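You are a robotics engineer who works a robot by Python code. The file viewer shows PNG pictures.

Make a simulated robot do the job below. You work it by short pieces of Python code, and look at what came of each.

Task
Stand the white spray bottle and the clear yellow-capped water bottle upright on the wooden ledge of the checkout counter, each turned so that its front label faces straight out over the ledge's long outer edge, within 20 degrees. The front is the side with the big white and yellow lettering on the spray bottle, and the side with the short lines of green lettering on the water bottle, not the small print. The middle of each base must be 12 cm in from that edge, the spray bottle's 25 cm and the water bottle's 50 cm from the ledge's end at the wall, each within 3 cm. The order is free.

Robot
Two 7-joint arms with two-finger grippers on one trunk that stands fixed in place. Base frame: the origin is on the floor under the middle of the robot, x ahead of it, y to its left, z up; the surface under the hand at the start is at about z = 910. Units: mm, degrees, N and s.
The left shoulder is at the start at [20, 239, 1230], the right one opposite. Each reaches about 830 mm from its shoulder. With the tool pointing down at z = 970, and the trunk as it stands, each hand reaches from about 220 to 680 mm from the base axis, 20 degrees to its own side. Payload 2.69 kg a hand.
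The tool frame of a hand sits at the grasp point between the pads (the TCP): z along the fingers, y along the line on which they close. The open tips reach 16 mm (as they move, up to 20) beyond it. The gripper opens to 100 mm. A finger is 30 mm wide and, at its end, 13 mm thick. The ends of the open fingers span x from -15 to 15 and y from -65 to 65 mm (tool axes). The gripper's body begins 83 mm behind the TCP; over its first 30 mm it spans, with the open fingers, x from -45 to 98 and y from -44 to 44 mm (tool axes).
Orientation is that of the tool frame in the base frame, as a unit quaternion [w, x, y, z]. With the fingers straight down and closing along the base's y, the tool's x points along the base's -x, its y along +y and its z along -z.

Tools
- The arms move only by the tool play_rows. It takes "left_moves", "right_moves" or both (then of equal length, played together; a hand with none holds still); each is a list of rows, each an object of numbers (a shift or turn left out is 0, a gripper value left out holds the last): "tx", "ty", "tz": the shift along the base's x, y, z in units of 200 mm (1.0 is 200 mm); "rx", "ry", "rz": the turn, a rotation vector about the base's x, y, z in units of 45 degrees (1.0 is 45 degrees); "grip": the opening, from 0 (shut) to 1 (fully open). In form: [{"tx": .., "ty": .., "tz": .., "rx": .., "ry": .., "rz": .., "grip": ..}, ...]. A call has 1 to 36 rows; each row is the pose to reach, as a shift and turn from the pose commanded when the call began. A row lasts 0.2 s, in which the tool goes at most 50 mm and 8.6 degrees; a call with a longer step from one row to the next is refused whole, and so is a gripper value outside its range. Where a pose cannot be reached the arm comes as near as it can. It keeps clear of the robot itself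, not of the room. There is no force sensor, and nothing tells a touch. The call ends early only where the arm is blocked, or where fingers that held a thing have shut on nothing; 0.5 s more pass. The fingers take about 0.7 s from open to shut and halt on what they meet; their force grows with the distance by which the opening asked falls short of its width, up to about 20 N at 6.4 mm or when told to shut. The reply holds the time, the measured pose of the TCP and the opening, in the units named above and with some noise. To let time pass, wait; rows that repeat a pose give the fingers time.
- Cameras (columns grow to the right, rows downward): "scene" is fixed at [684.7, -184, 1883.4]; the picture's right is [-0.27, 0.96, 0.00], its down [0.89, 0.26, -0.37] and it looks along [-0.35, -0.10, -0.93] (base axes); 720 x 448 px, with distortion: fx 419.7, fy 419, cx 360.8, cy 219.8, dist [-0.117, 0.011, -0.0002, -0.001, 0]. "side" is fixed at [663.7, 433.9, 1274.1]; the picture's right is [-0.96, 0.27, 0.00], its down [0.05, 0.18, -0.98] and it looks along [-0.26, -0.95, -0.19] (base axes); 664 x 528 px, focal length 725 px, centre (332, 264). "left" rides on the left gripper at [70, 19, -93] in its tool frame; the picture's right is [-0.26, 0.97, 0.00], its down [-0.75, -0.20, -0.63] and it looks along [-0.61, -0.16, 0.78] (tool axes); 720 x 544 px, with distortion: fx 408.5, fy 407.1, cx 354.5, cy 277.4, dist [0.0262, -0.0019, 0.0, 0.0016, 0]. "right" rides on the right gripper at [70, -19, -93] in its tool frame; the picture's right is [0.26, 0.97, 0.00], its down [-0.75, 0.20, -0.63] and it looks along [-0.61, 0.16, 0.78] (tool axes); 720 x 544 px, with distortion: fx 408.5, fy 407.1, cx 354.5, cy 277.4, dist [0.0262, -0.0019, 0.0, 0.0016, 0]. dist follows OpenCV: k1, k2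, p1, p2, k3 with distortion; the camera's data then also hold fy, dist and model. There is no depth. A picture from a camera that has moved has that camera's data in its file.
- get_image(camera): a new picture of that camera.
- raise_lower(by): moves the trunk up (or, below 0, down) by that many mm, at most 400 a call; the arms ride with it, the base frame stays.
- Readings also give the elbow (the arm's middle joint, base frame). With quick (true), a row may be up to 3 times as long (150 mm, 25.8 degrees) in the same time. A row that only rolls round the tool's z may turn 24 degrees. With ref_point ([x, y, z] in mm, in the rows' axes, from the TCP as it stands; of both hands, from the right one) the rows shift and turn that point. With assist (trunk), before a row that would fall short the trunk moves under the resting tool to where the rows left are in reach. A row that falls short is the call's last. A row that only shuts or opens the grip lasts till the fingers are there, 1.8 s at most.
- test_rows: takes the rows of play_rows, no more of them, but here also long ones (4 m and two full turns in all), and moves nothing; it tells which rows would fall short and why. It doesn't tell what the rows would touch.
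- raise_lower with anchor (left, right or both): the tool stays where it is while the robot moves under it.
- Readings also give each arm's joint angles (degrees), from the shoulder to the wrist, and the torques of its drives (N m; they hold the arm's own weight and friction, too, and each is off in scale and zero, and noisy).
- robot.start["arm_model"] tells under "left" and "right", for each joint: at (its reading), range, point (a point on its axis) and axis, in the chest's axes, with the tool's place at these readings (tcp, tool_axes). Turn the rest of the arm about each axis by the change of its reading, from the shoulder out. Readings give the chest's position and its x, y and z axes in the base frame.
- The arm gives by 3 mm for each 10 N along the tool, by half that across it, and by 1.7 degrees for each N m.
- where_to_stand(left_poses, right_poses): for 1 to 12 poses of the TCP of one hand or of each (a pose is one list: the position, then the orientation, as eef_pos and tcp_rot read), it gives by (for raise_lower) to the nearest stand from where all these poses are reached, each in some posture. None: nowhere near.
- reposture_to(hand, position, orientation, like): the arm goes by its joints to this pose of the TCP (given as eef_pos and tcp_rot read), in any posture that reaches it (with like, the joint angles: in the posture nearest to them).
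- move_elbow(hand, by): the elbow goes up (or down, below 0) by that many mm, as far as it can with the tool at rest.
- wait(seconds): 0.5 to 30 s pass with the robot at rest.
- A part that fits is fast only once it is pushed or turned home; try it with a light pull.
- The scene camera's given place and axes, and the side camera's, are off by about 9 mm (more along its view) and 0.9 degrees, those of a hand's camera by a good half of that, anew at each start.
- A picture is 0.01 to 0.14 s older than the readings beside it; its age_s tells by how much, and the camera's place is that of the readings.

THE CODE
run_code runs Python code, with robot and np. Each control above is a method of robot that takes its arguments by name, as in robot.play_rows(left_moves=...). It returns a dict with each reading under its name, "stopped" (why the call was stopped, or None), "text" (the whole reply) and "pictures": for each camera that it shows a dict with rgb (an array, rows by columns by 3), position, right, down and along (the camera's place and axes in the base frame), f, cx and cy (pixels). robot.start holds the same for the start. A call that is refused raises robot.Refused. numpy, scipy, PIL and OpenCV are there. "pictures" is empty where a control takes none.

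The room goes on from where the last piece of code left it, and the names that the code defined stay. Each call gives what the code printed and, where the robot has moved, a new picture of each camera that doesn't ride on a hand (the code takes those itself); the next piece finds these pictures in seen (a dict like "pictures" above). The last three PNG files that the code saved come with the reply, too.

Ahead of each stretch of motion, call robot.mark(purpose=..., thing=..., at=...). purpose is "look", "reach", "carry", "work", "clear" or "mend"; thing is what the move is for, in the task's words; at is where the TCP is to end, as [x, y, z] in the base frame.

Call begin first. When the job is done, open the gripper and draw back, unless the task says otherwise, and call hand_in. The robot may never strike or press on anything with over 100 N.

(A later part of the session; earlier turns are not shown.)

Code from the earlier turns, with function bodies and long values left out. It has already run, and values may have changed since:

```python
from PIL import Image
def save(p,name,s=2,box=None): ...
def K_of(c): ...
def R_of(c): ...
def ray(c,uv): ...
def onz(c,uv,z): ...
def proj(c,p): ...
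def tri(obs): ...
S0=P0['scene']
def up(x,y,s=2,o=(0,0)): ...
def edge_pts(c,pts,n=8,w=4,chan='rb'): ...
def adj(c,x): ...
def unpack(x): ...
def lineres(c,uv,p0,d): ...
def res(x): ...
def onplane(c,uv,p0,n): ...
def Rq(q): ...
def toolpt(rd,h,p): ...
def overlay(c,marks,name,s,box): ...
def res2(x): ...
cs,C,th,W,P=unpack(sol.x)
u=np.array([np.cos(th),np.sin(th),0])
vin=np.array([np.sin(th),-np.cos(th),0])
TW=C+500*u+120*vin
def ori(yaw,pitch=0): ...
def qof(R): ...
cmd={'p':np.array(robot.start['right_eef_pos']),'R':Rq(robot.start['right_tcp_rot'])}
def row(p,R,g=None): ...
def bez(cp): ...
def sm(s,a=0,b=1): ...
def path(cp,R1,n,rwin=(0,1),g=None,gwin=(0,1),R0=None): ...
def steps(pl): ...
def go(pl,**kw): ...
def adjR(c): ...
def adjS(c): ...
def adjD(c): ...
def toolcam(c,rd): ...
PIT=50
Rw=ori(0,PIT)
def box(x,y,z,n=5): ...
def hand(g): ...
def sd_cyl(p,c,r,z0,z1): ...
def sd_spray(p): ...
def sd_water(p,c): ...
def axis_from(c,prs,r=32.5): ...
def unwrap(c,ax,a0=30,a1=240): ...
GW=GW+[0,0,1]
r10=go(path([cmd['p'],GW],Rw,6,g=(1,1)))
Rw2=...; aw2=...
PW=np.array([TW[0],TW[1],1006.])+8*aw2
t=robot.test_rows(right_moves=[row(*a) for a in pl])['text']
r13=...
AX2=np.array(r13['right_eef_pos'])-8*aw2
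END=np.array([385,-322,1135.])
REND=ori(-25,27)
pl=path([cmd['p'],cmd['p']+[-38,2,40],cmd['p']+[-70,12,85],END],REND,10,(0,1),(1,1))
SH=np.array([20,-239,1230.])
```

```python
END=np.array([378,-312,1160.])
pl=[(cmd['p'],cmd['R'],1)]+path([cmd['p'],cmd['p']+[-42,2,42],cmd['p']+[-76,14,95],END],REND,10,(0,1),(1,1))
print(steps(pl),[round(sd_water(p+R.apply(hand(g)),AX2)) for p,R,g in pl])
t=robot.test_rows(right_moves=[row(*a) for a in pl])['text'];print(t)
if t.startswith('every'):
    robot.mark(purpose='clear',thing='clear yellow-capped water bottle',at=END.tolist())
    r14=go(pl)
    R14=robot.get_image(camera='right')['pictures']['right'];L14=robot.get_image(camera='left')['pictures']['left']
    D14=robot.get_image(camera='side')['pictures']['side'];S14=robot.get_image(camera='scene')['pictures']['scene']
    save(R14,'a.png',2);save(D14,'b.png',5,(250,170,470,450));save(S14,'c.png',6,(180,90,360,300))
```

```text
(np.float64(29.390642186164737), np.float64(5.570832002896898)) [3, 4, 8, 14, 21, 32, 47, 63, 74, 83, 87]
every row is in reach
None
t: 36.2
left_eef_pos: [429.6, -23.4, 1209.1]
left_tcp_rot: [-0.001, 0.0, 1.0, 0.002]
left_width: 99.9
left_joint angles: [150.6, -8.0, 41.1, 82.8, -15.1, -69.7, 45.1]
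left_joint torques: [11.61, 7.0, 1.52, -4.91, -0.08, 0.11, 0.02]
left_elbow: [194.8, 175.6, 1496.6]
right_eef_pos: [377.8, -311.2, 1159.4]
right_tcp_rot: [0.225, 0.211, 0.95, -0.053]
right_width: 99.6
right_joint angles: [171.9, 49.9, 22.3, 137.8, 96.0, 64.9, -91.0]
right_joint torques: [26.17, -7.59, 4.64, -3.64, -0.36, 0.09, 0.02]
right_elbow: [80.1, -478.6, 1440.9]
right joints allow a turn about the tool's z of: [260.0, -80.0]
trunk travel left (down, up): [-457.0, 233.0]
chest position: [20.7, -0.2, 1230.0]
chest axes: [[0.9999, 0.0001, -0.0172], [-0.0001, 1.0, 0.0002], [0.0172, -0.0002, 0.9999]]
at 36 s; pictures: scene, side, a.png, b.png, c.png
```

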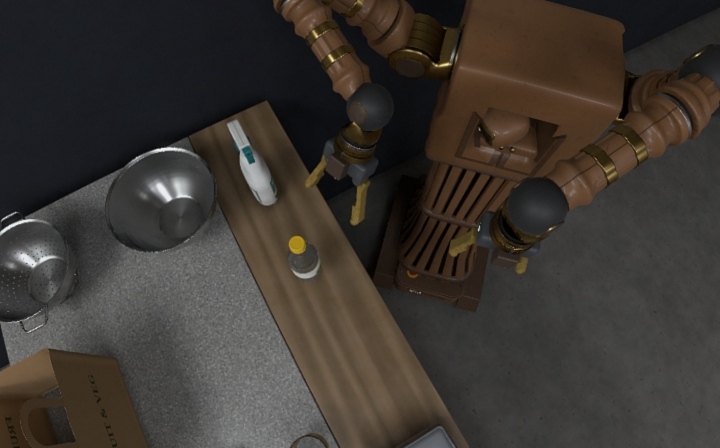

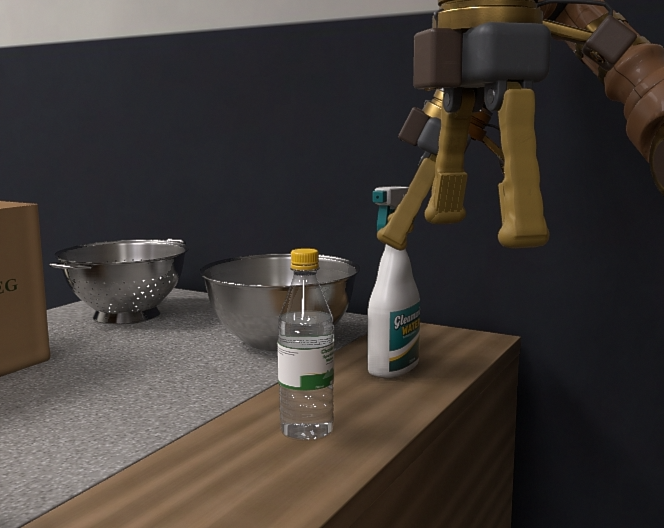

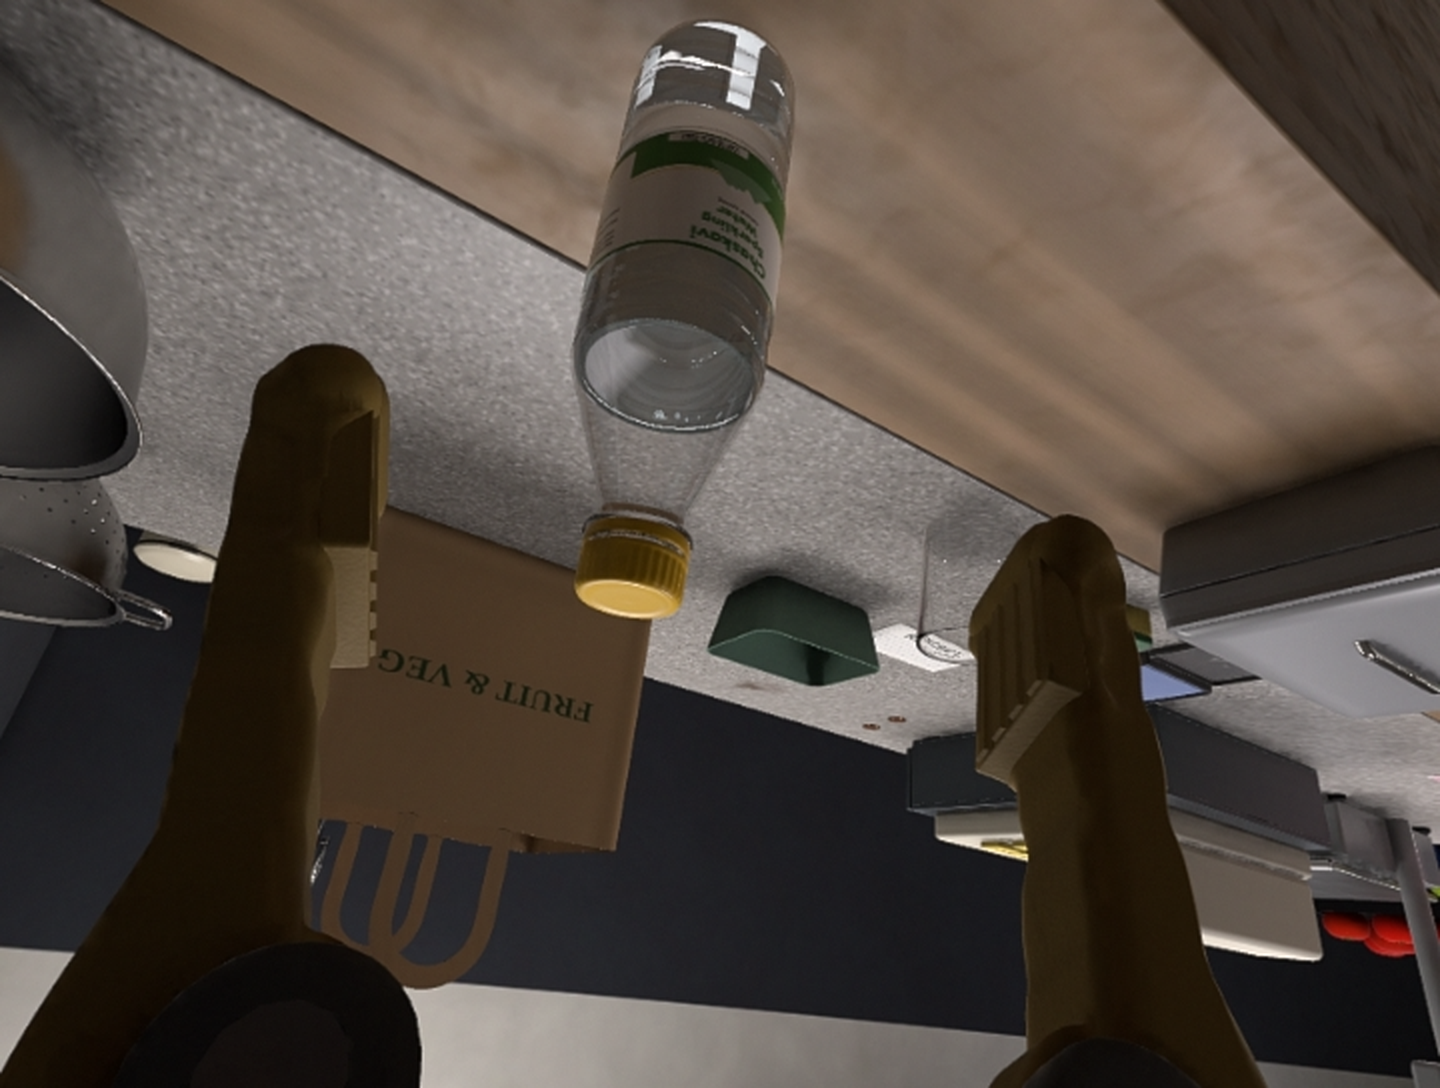

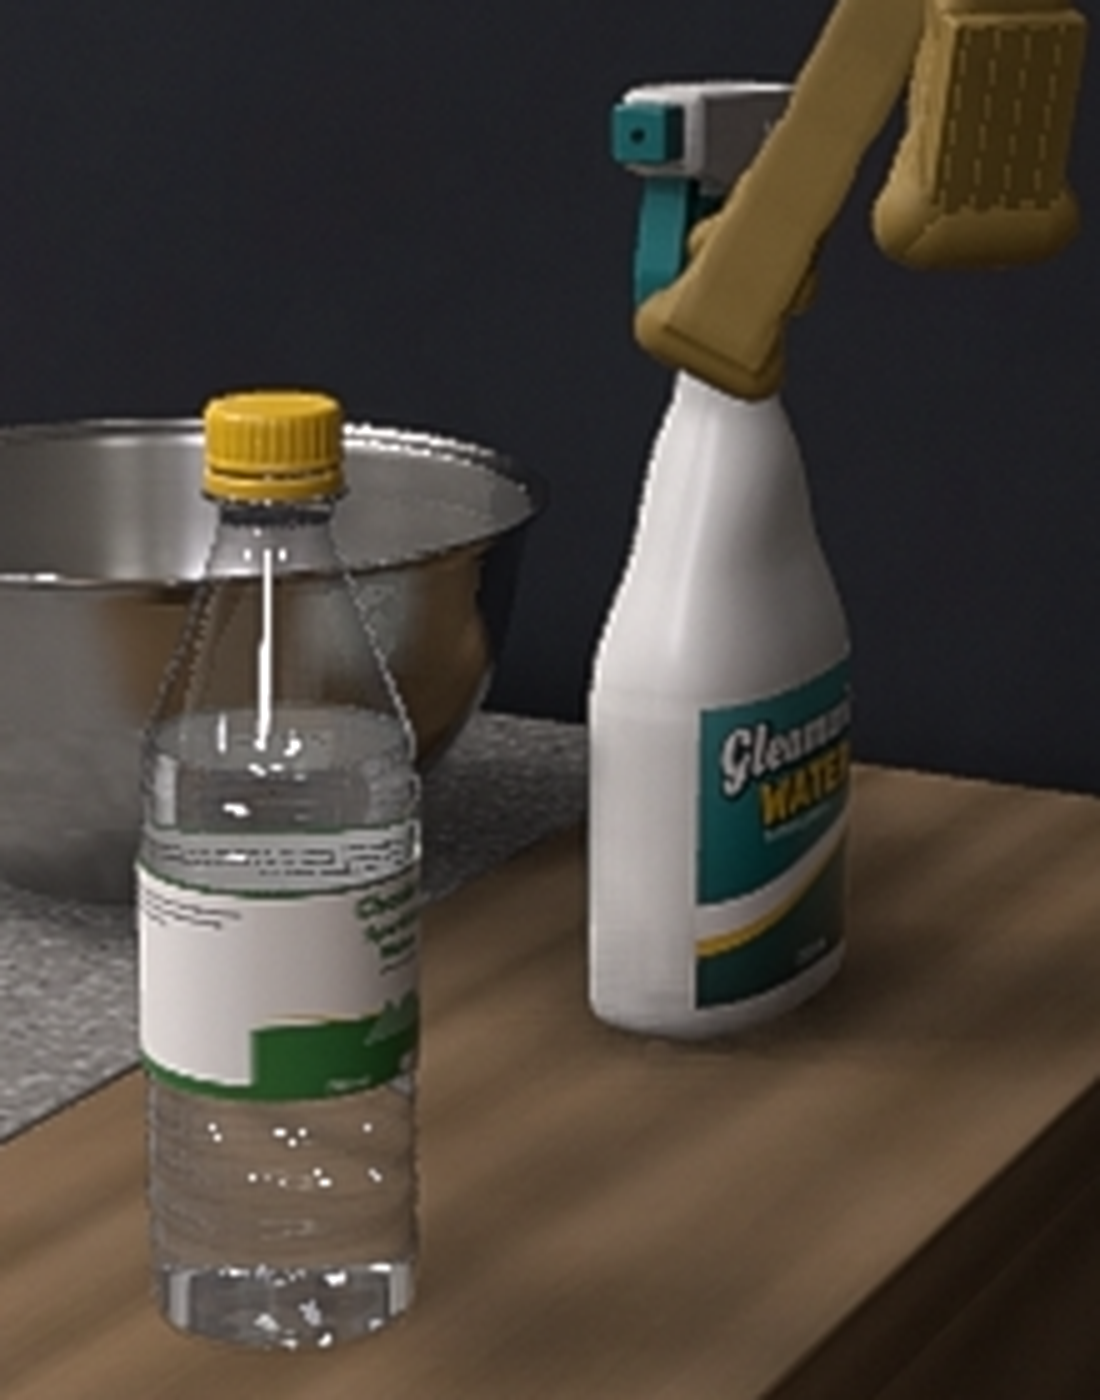

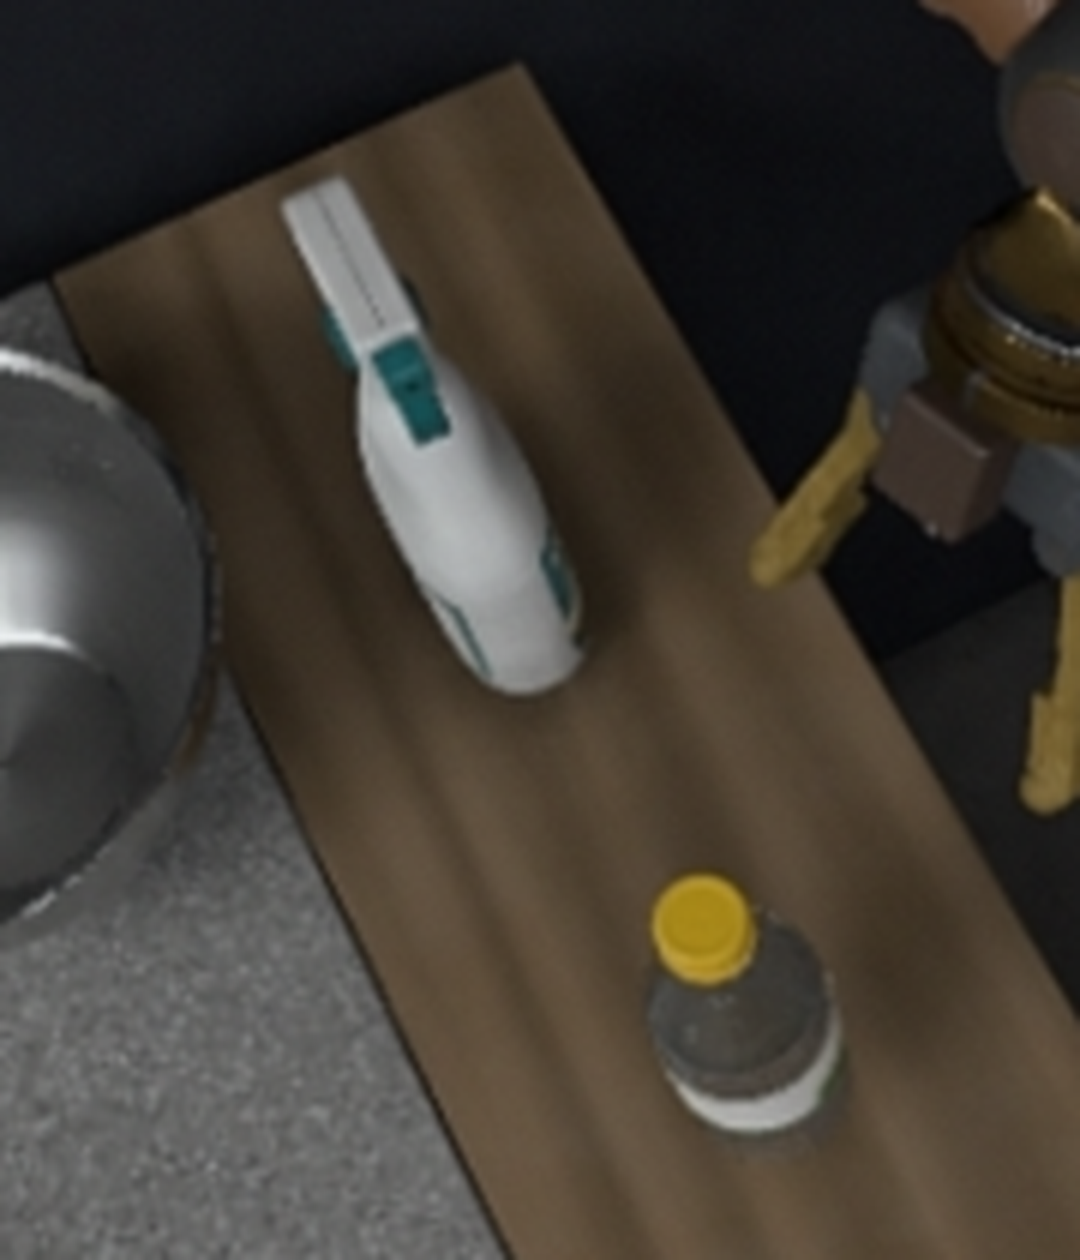

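```python
cS=adjS(S14);cD=adjD(D14);c14=adjR(R14)
cap,e=tri([(cS,up(702,920,6,(180,90))),(cD,up(274,403,5,(250,170))),(c14,up(628,598))])
print('water',cap,e,'from end',(cap-C)@u,'in',(cap-C)@vin)
f=onz(cS,up(386,331,6,(180,90)),1182.2);b=onz(cS,up(315,194,6,(180,90)),1178.8);d=(f-b)*[1,1,0];d/=np.linalg.norm(d)
noz,e=tri([(cS,up(411,385,6,(180,90))),(cD,up(637,135,5,(250,170)))])
for ax in(f-41*d,noz-58*d):print('spray',ax,'from end',(ax-C)@u,'in',(ax-C)@vin)
print('spray label off by',np.degrees(np.arctan2(d[1],d[0])-th))
Image.fromarray(np.vstack([unwrap(c,cap) for c in(cD,c14)])).save('a.png')
save(np.clip(np.abs(S14['rgb'].astype(int)-S0['rgb'])*3,0,255),'b.png',1.5)
r15=robot.wait(seconds=0.5);print(r15['right_joint angles'],r15['right_joint torques'],r15['right_elbow'])
```

```text
water [ 474.48 -358.52 1126.38] [0.4, 0.2, 0.5] from end 501.19145975692766 in 118.72004819324482
spray [ 299.76 -536.34 1182.2 ] from end 251.916735384174 in 121.5110012796854
spray [ 298.01 -539.06 1168.73] from end 248.7620969098669 in 122.20039837767483
spray label off by -0.11760144763353444
[171.9, 49.9, 22.3, 137.8, 96.0, 64.9, -91.0] [26.46, -7.94, 4.84, -3.96, -0.45, 0.0, 0.07] [78.7, -476.7, 1439.8]
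at 37 s; pictures: scene, side, a.png, b.png
```

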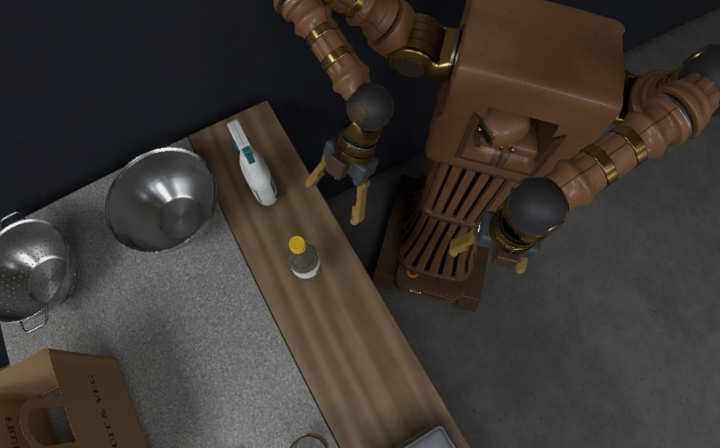

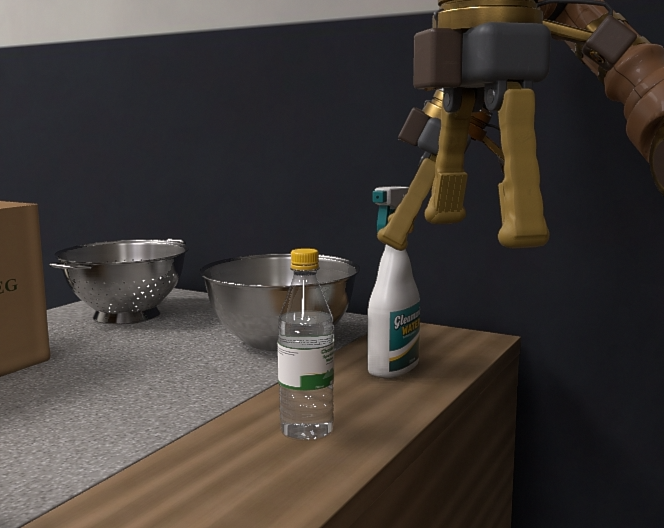

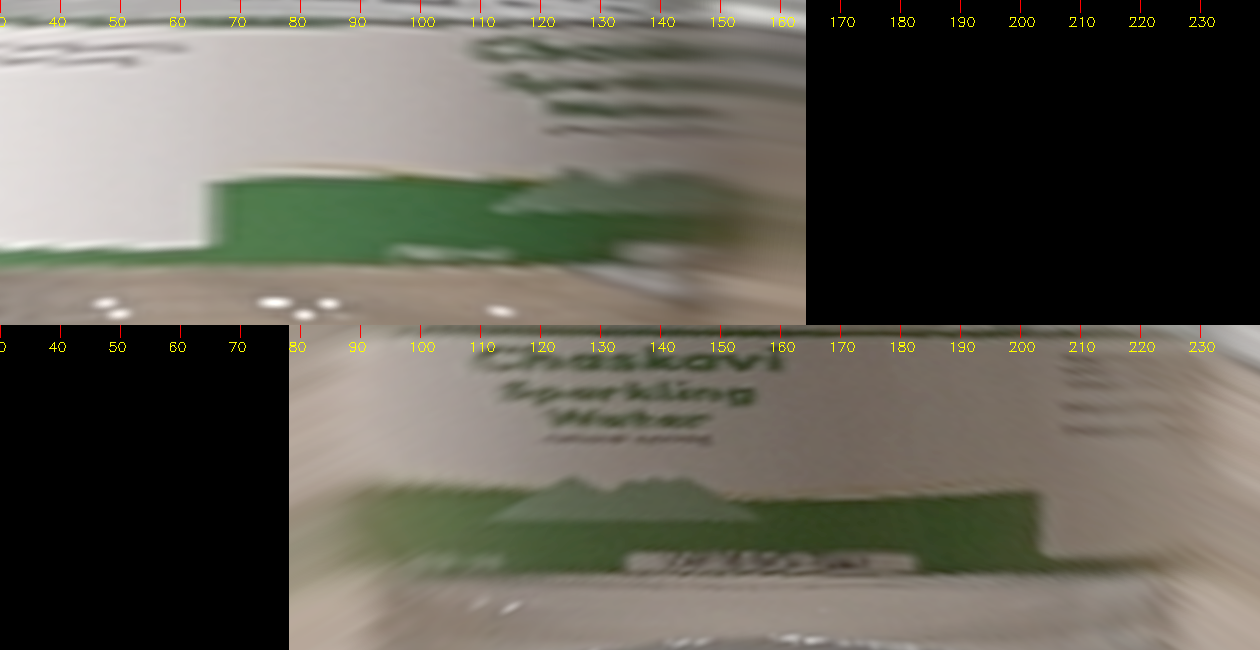

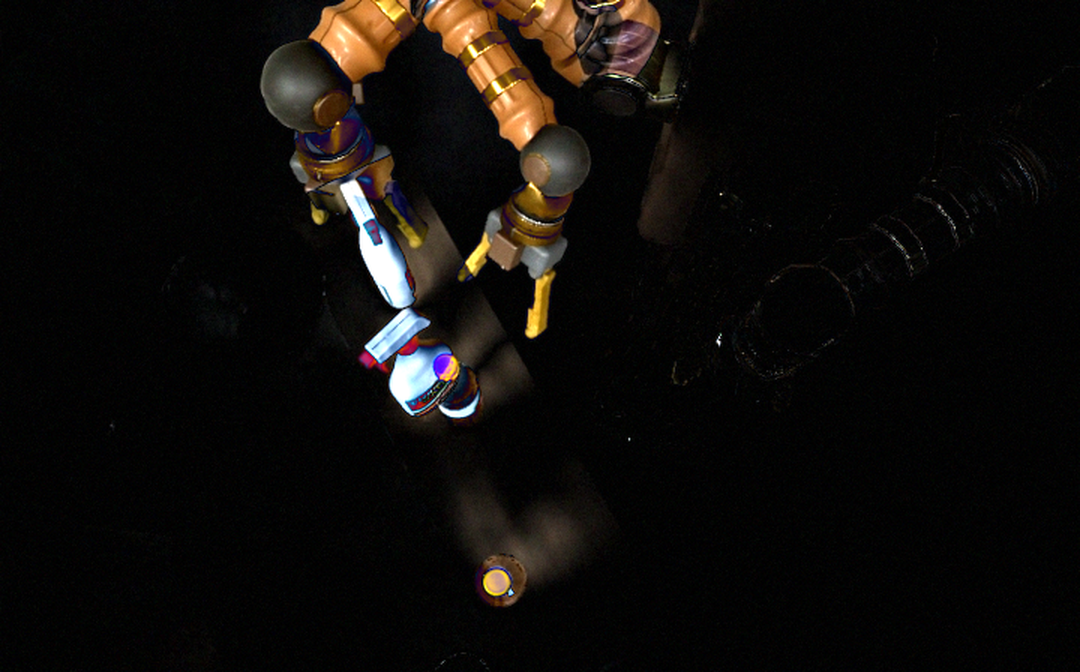

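```python
robot.mark(purpose='mend',thing='right shoulder straining at the end of its range',at=END.tolist())
r16=robot.move_elbow(hand='right',by=-25);print(r16['text'])
print('elbow to wall',(np.array(r16['right_elbow'])-C)@u)
```

```text
t: 37.6
left_eef_pos: [429.4, -23.1, 1209.3]
left_tcp_rot: [-0.001, 0.0, 1.0, 0.002]
left_width: 99.9
left_joint angles: [150.6, -8.0, 41.1, 82.8, -15.1, -69.8, 45.1]
left_joint torques: [11.31, 6.4, 1.67, -4.83, 0.0, 0.06, -0.06]
left_elbow: [194.8, 175.6, 1496.6]
right_eef_pos: [377.7, -310.8, 1161.8]
right_tcp_rot: [0.228, 0.211, 0.949, -0.052]
right_width: 99.6
right_joint angles: [168.6, 55.0, 28.0, 137.9, 94.0, 70.7, -90.5]
right_joint torques: [7.0, -7.92, 4.82, -3.62, -0.52, -0.01, 0.03]
right_elbow: [86.4, -494.5, 1415.3]
trunk travel left (down, up): [-457.0, 233.0]
chest position: [20.5, 0.1, 1229.8]
chest axes: [[0.9999, 0.0001, -0.017], [-0.0001, 1.0, -0.0001], [0.017, 0.0001, 0.9999]]
elbow to wall 130.20646306362428
at 38 s; pictures: scene, side
```

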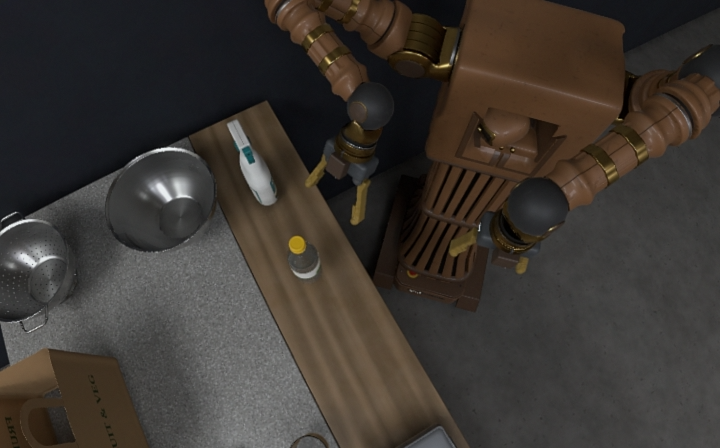

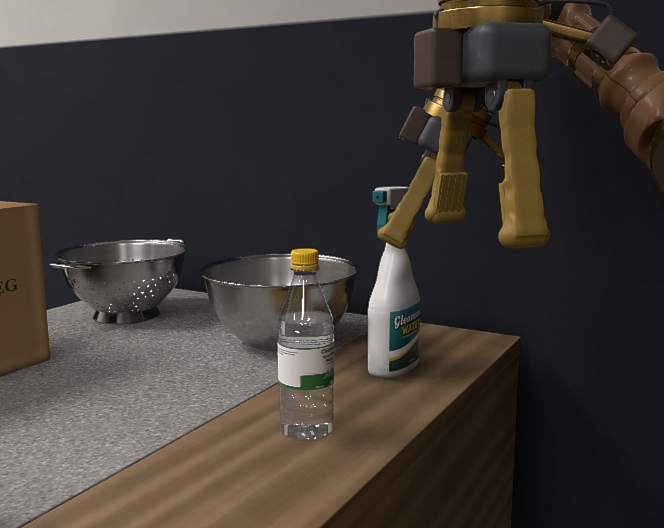

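Request:
hand_in()

```text
Handed in.
```

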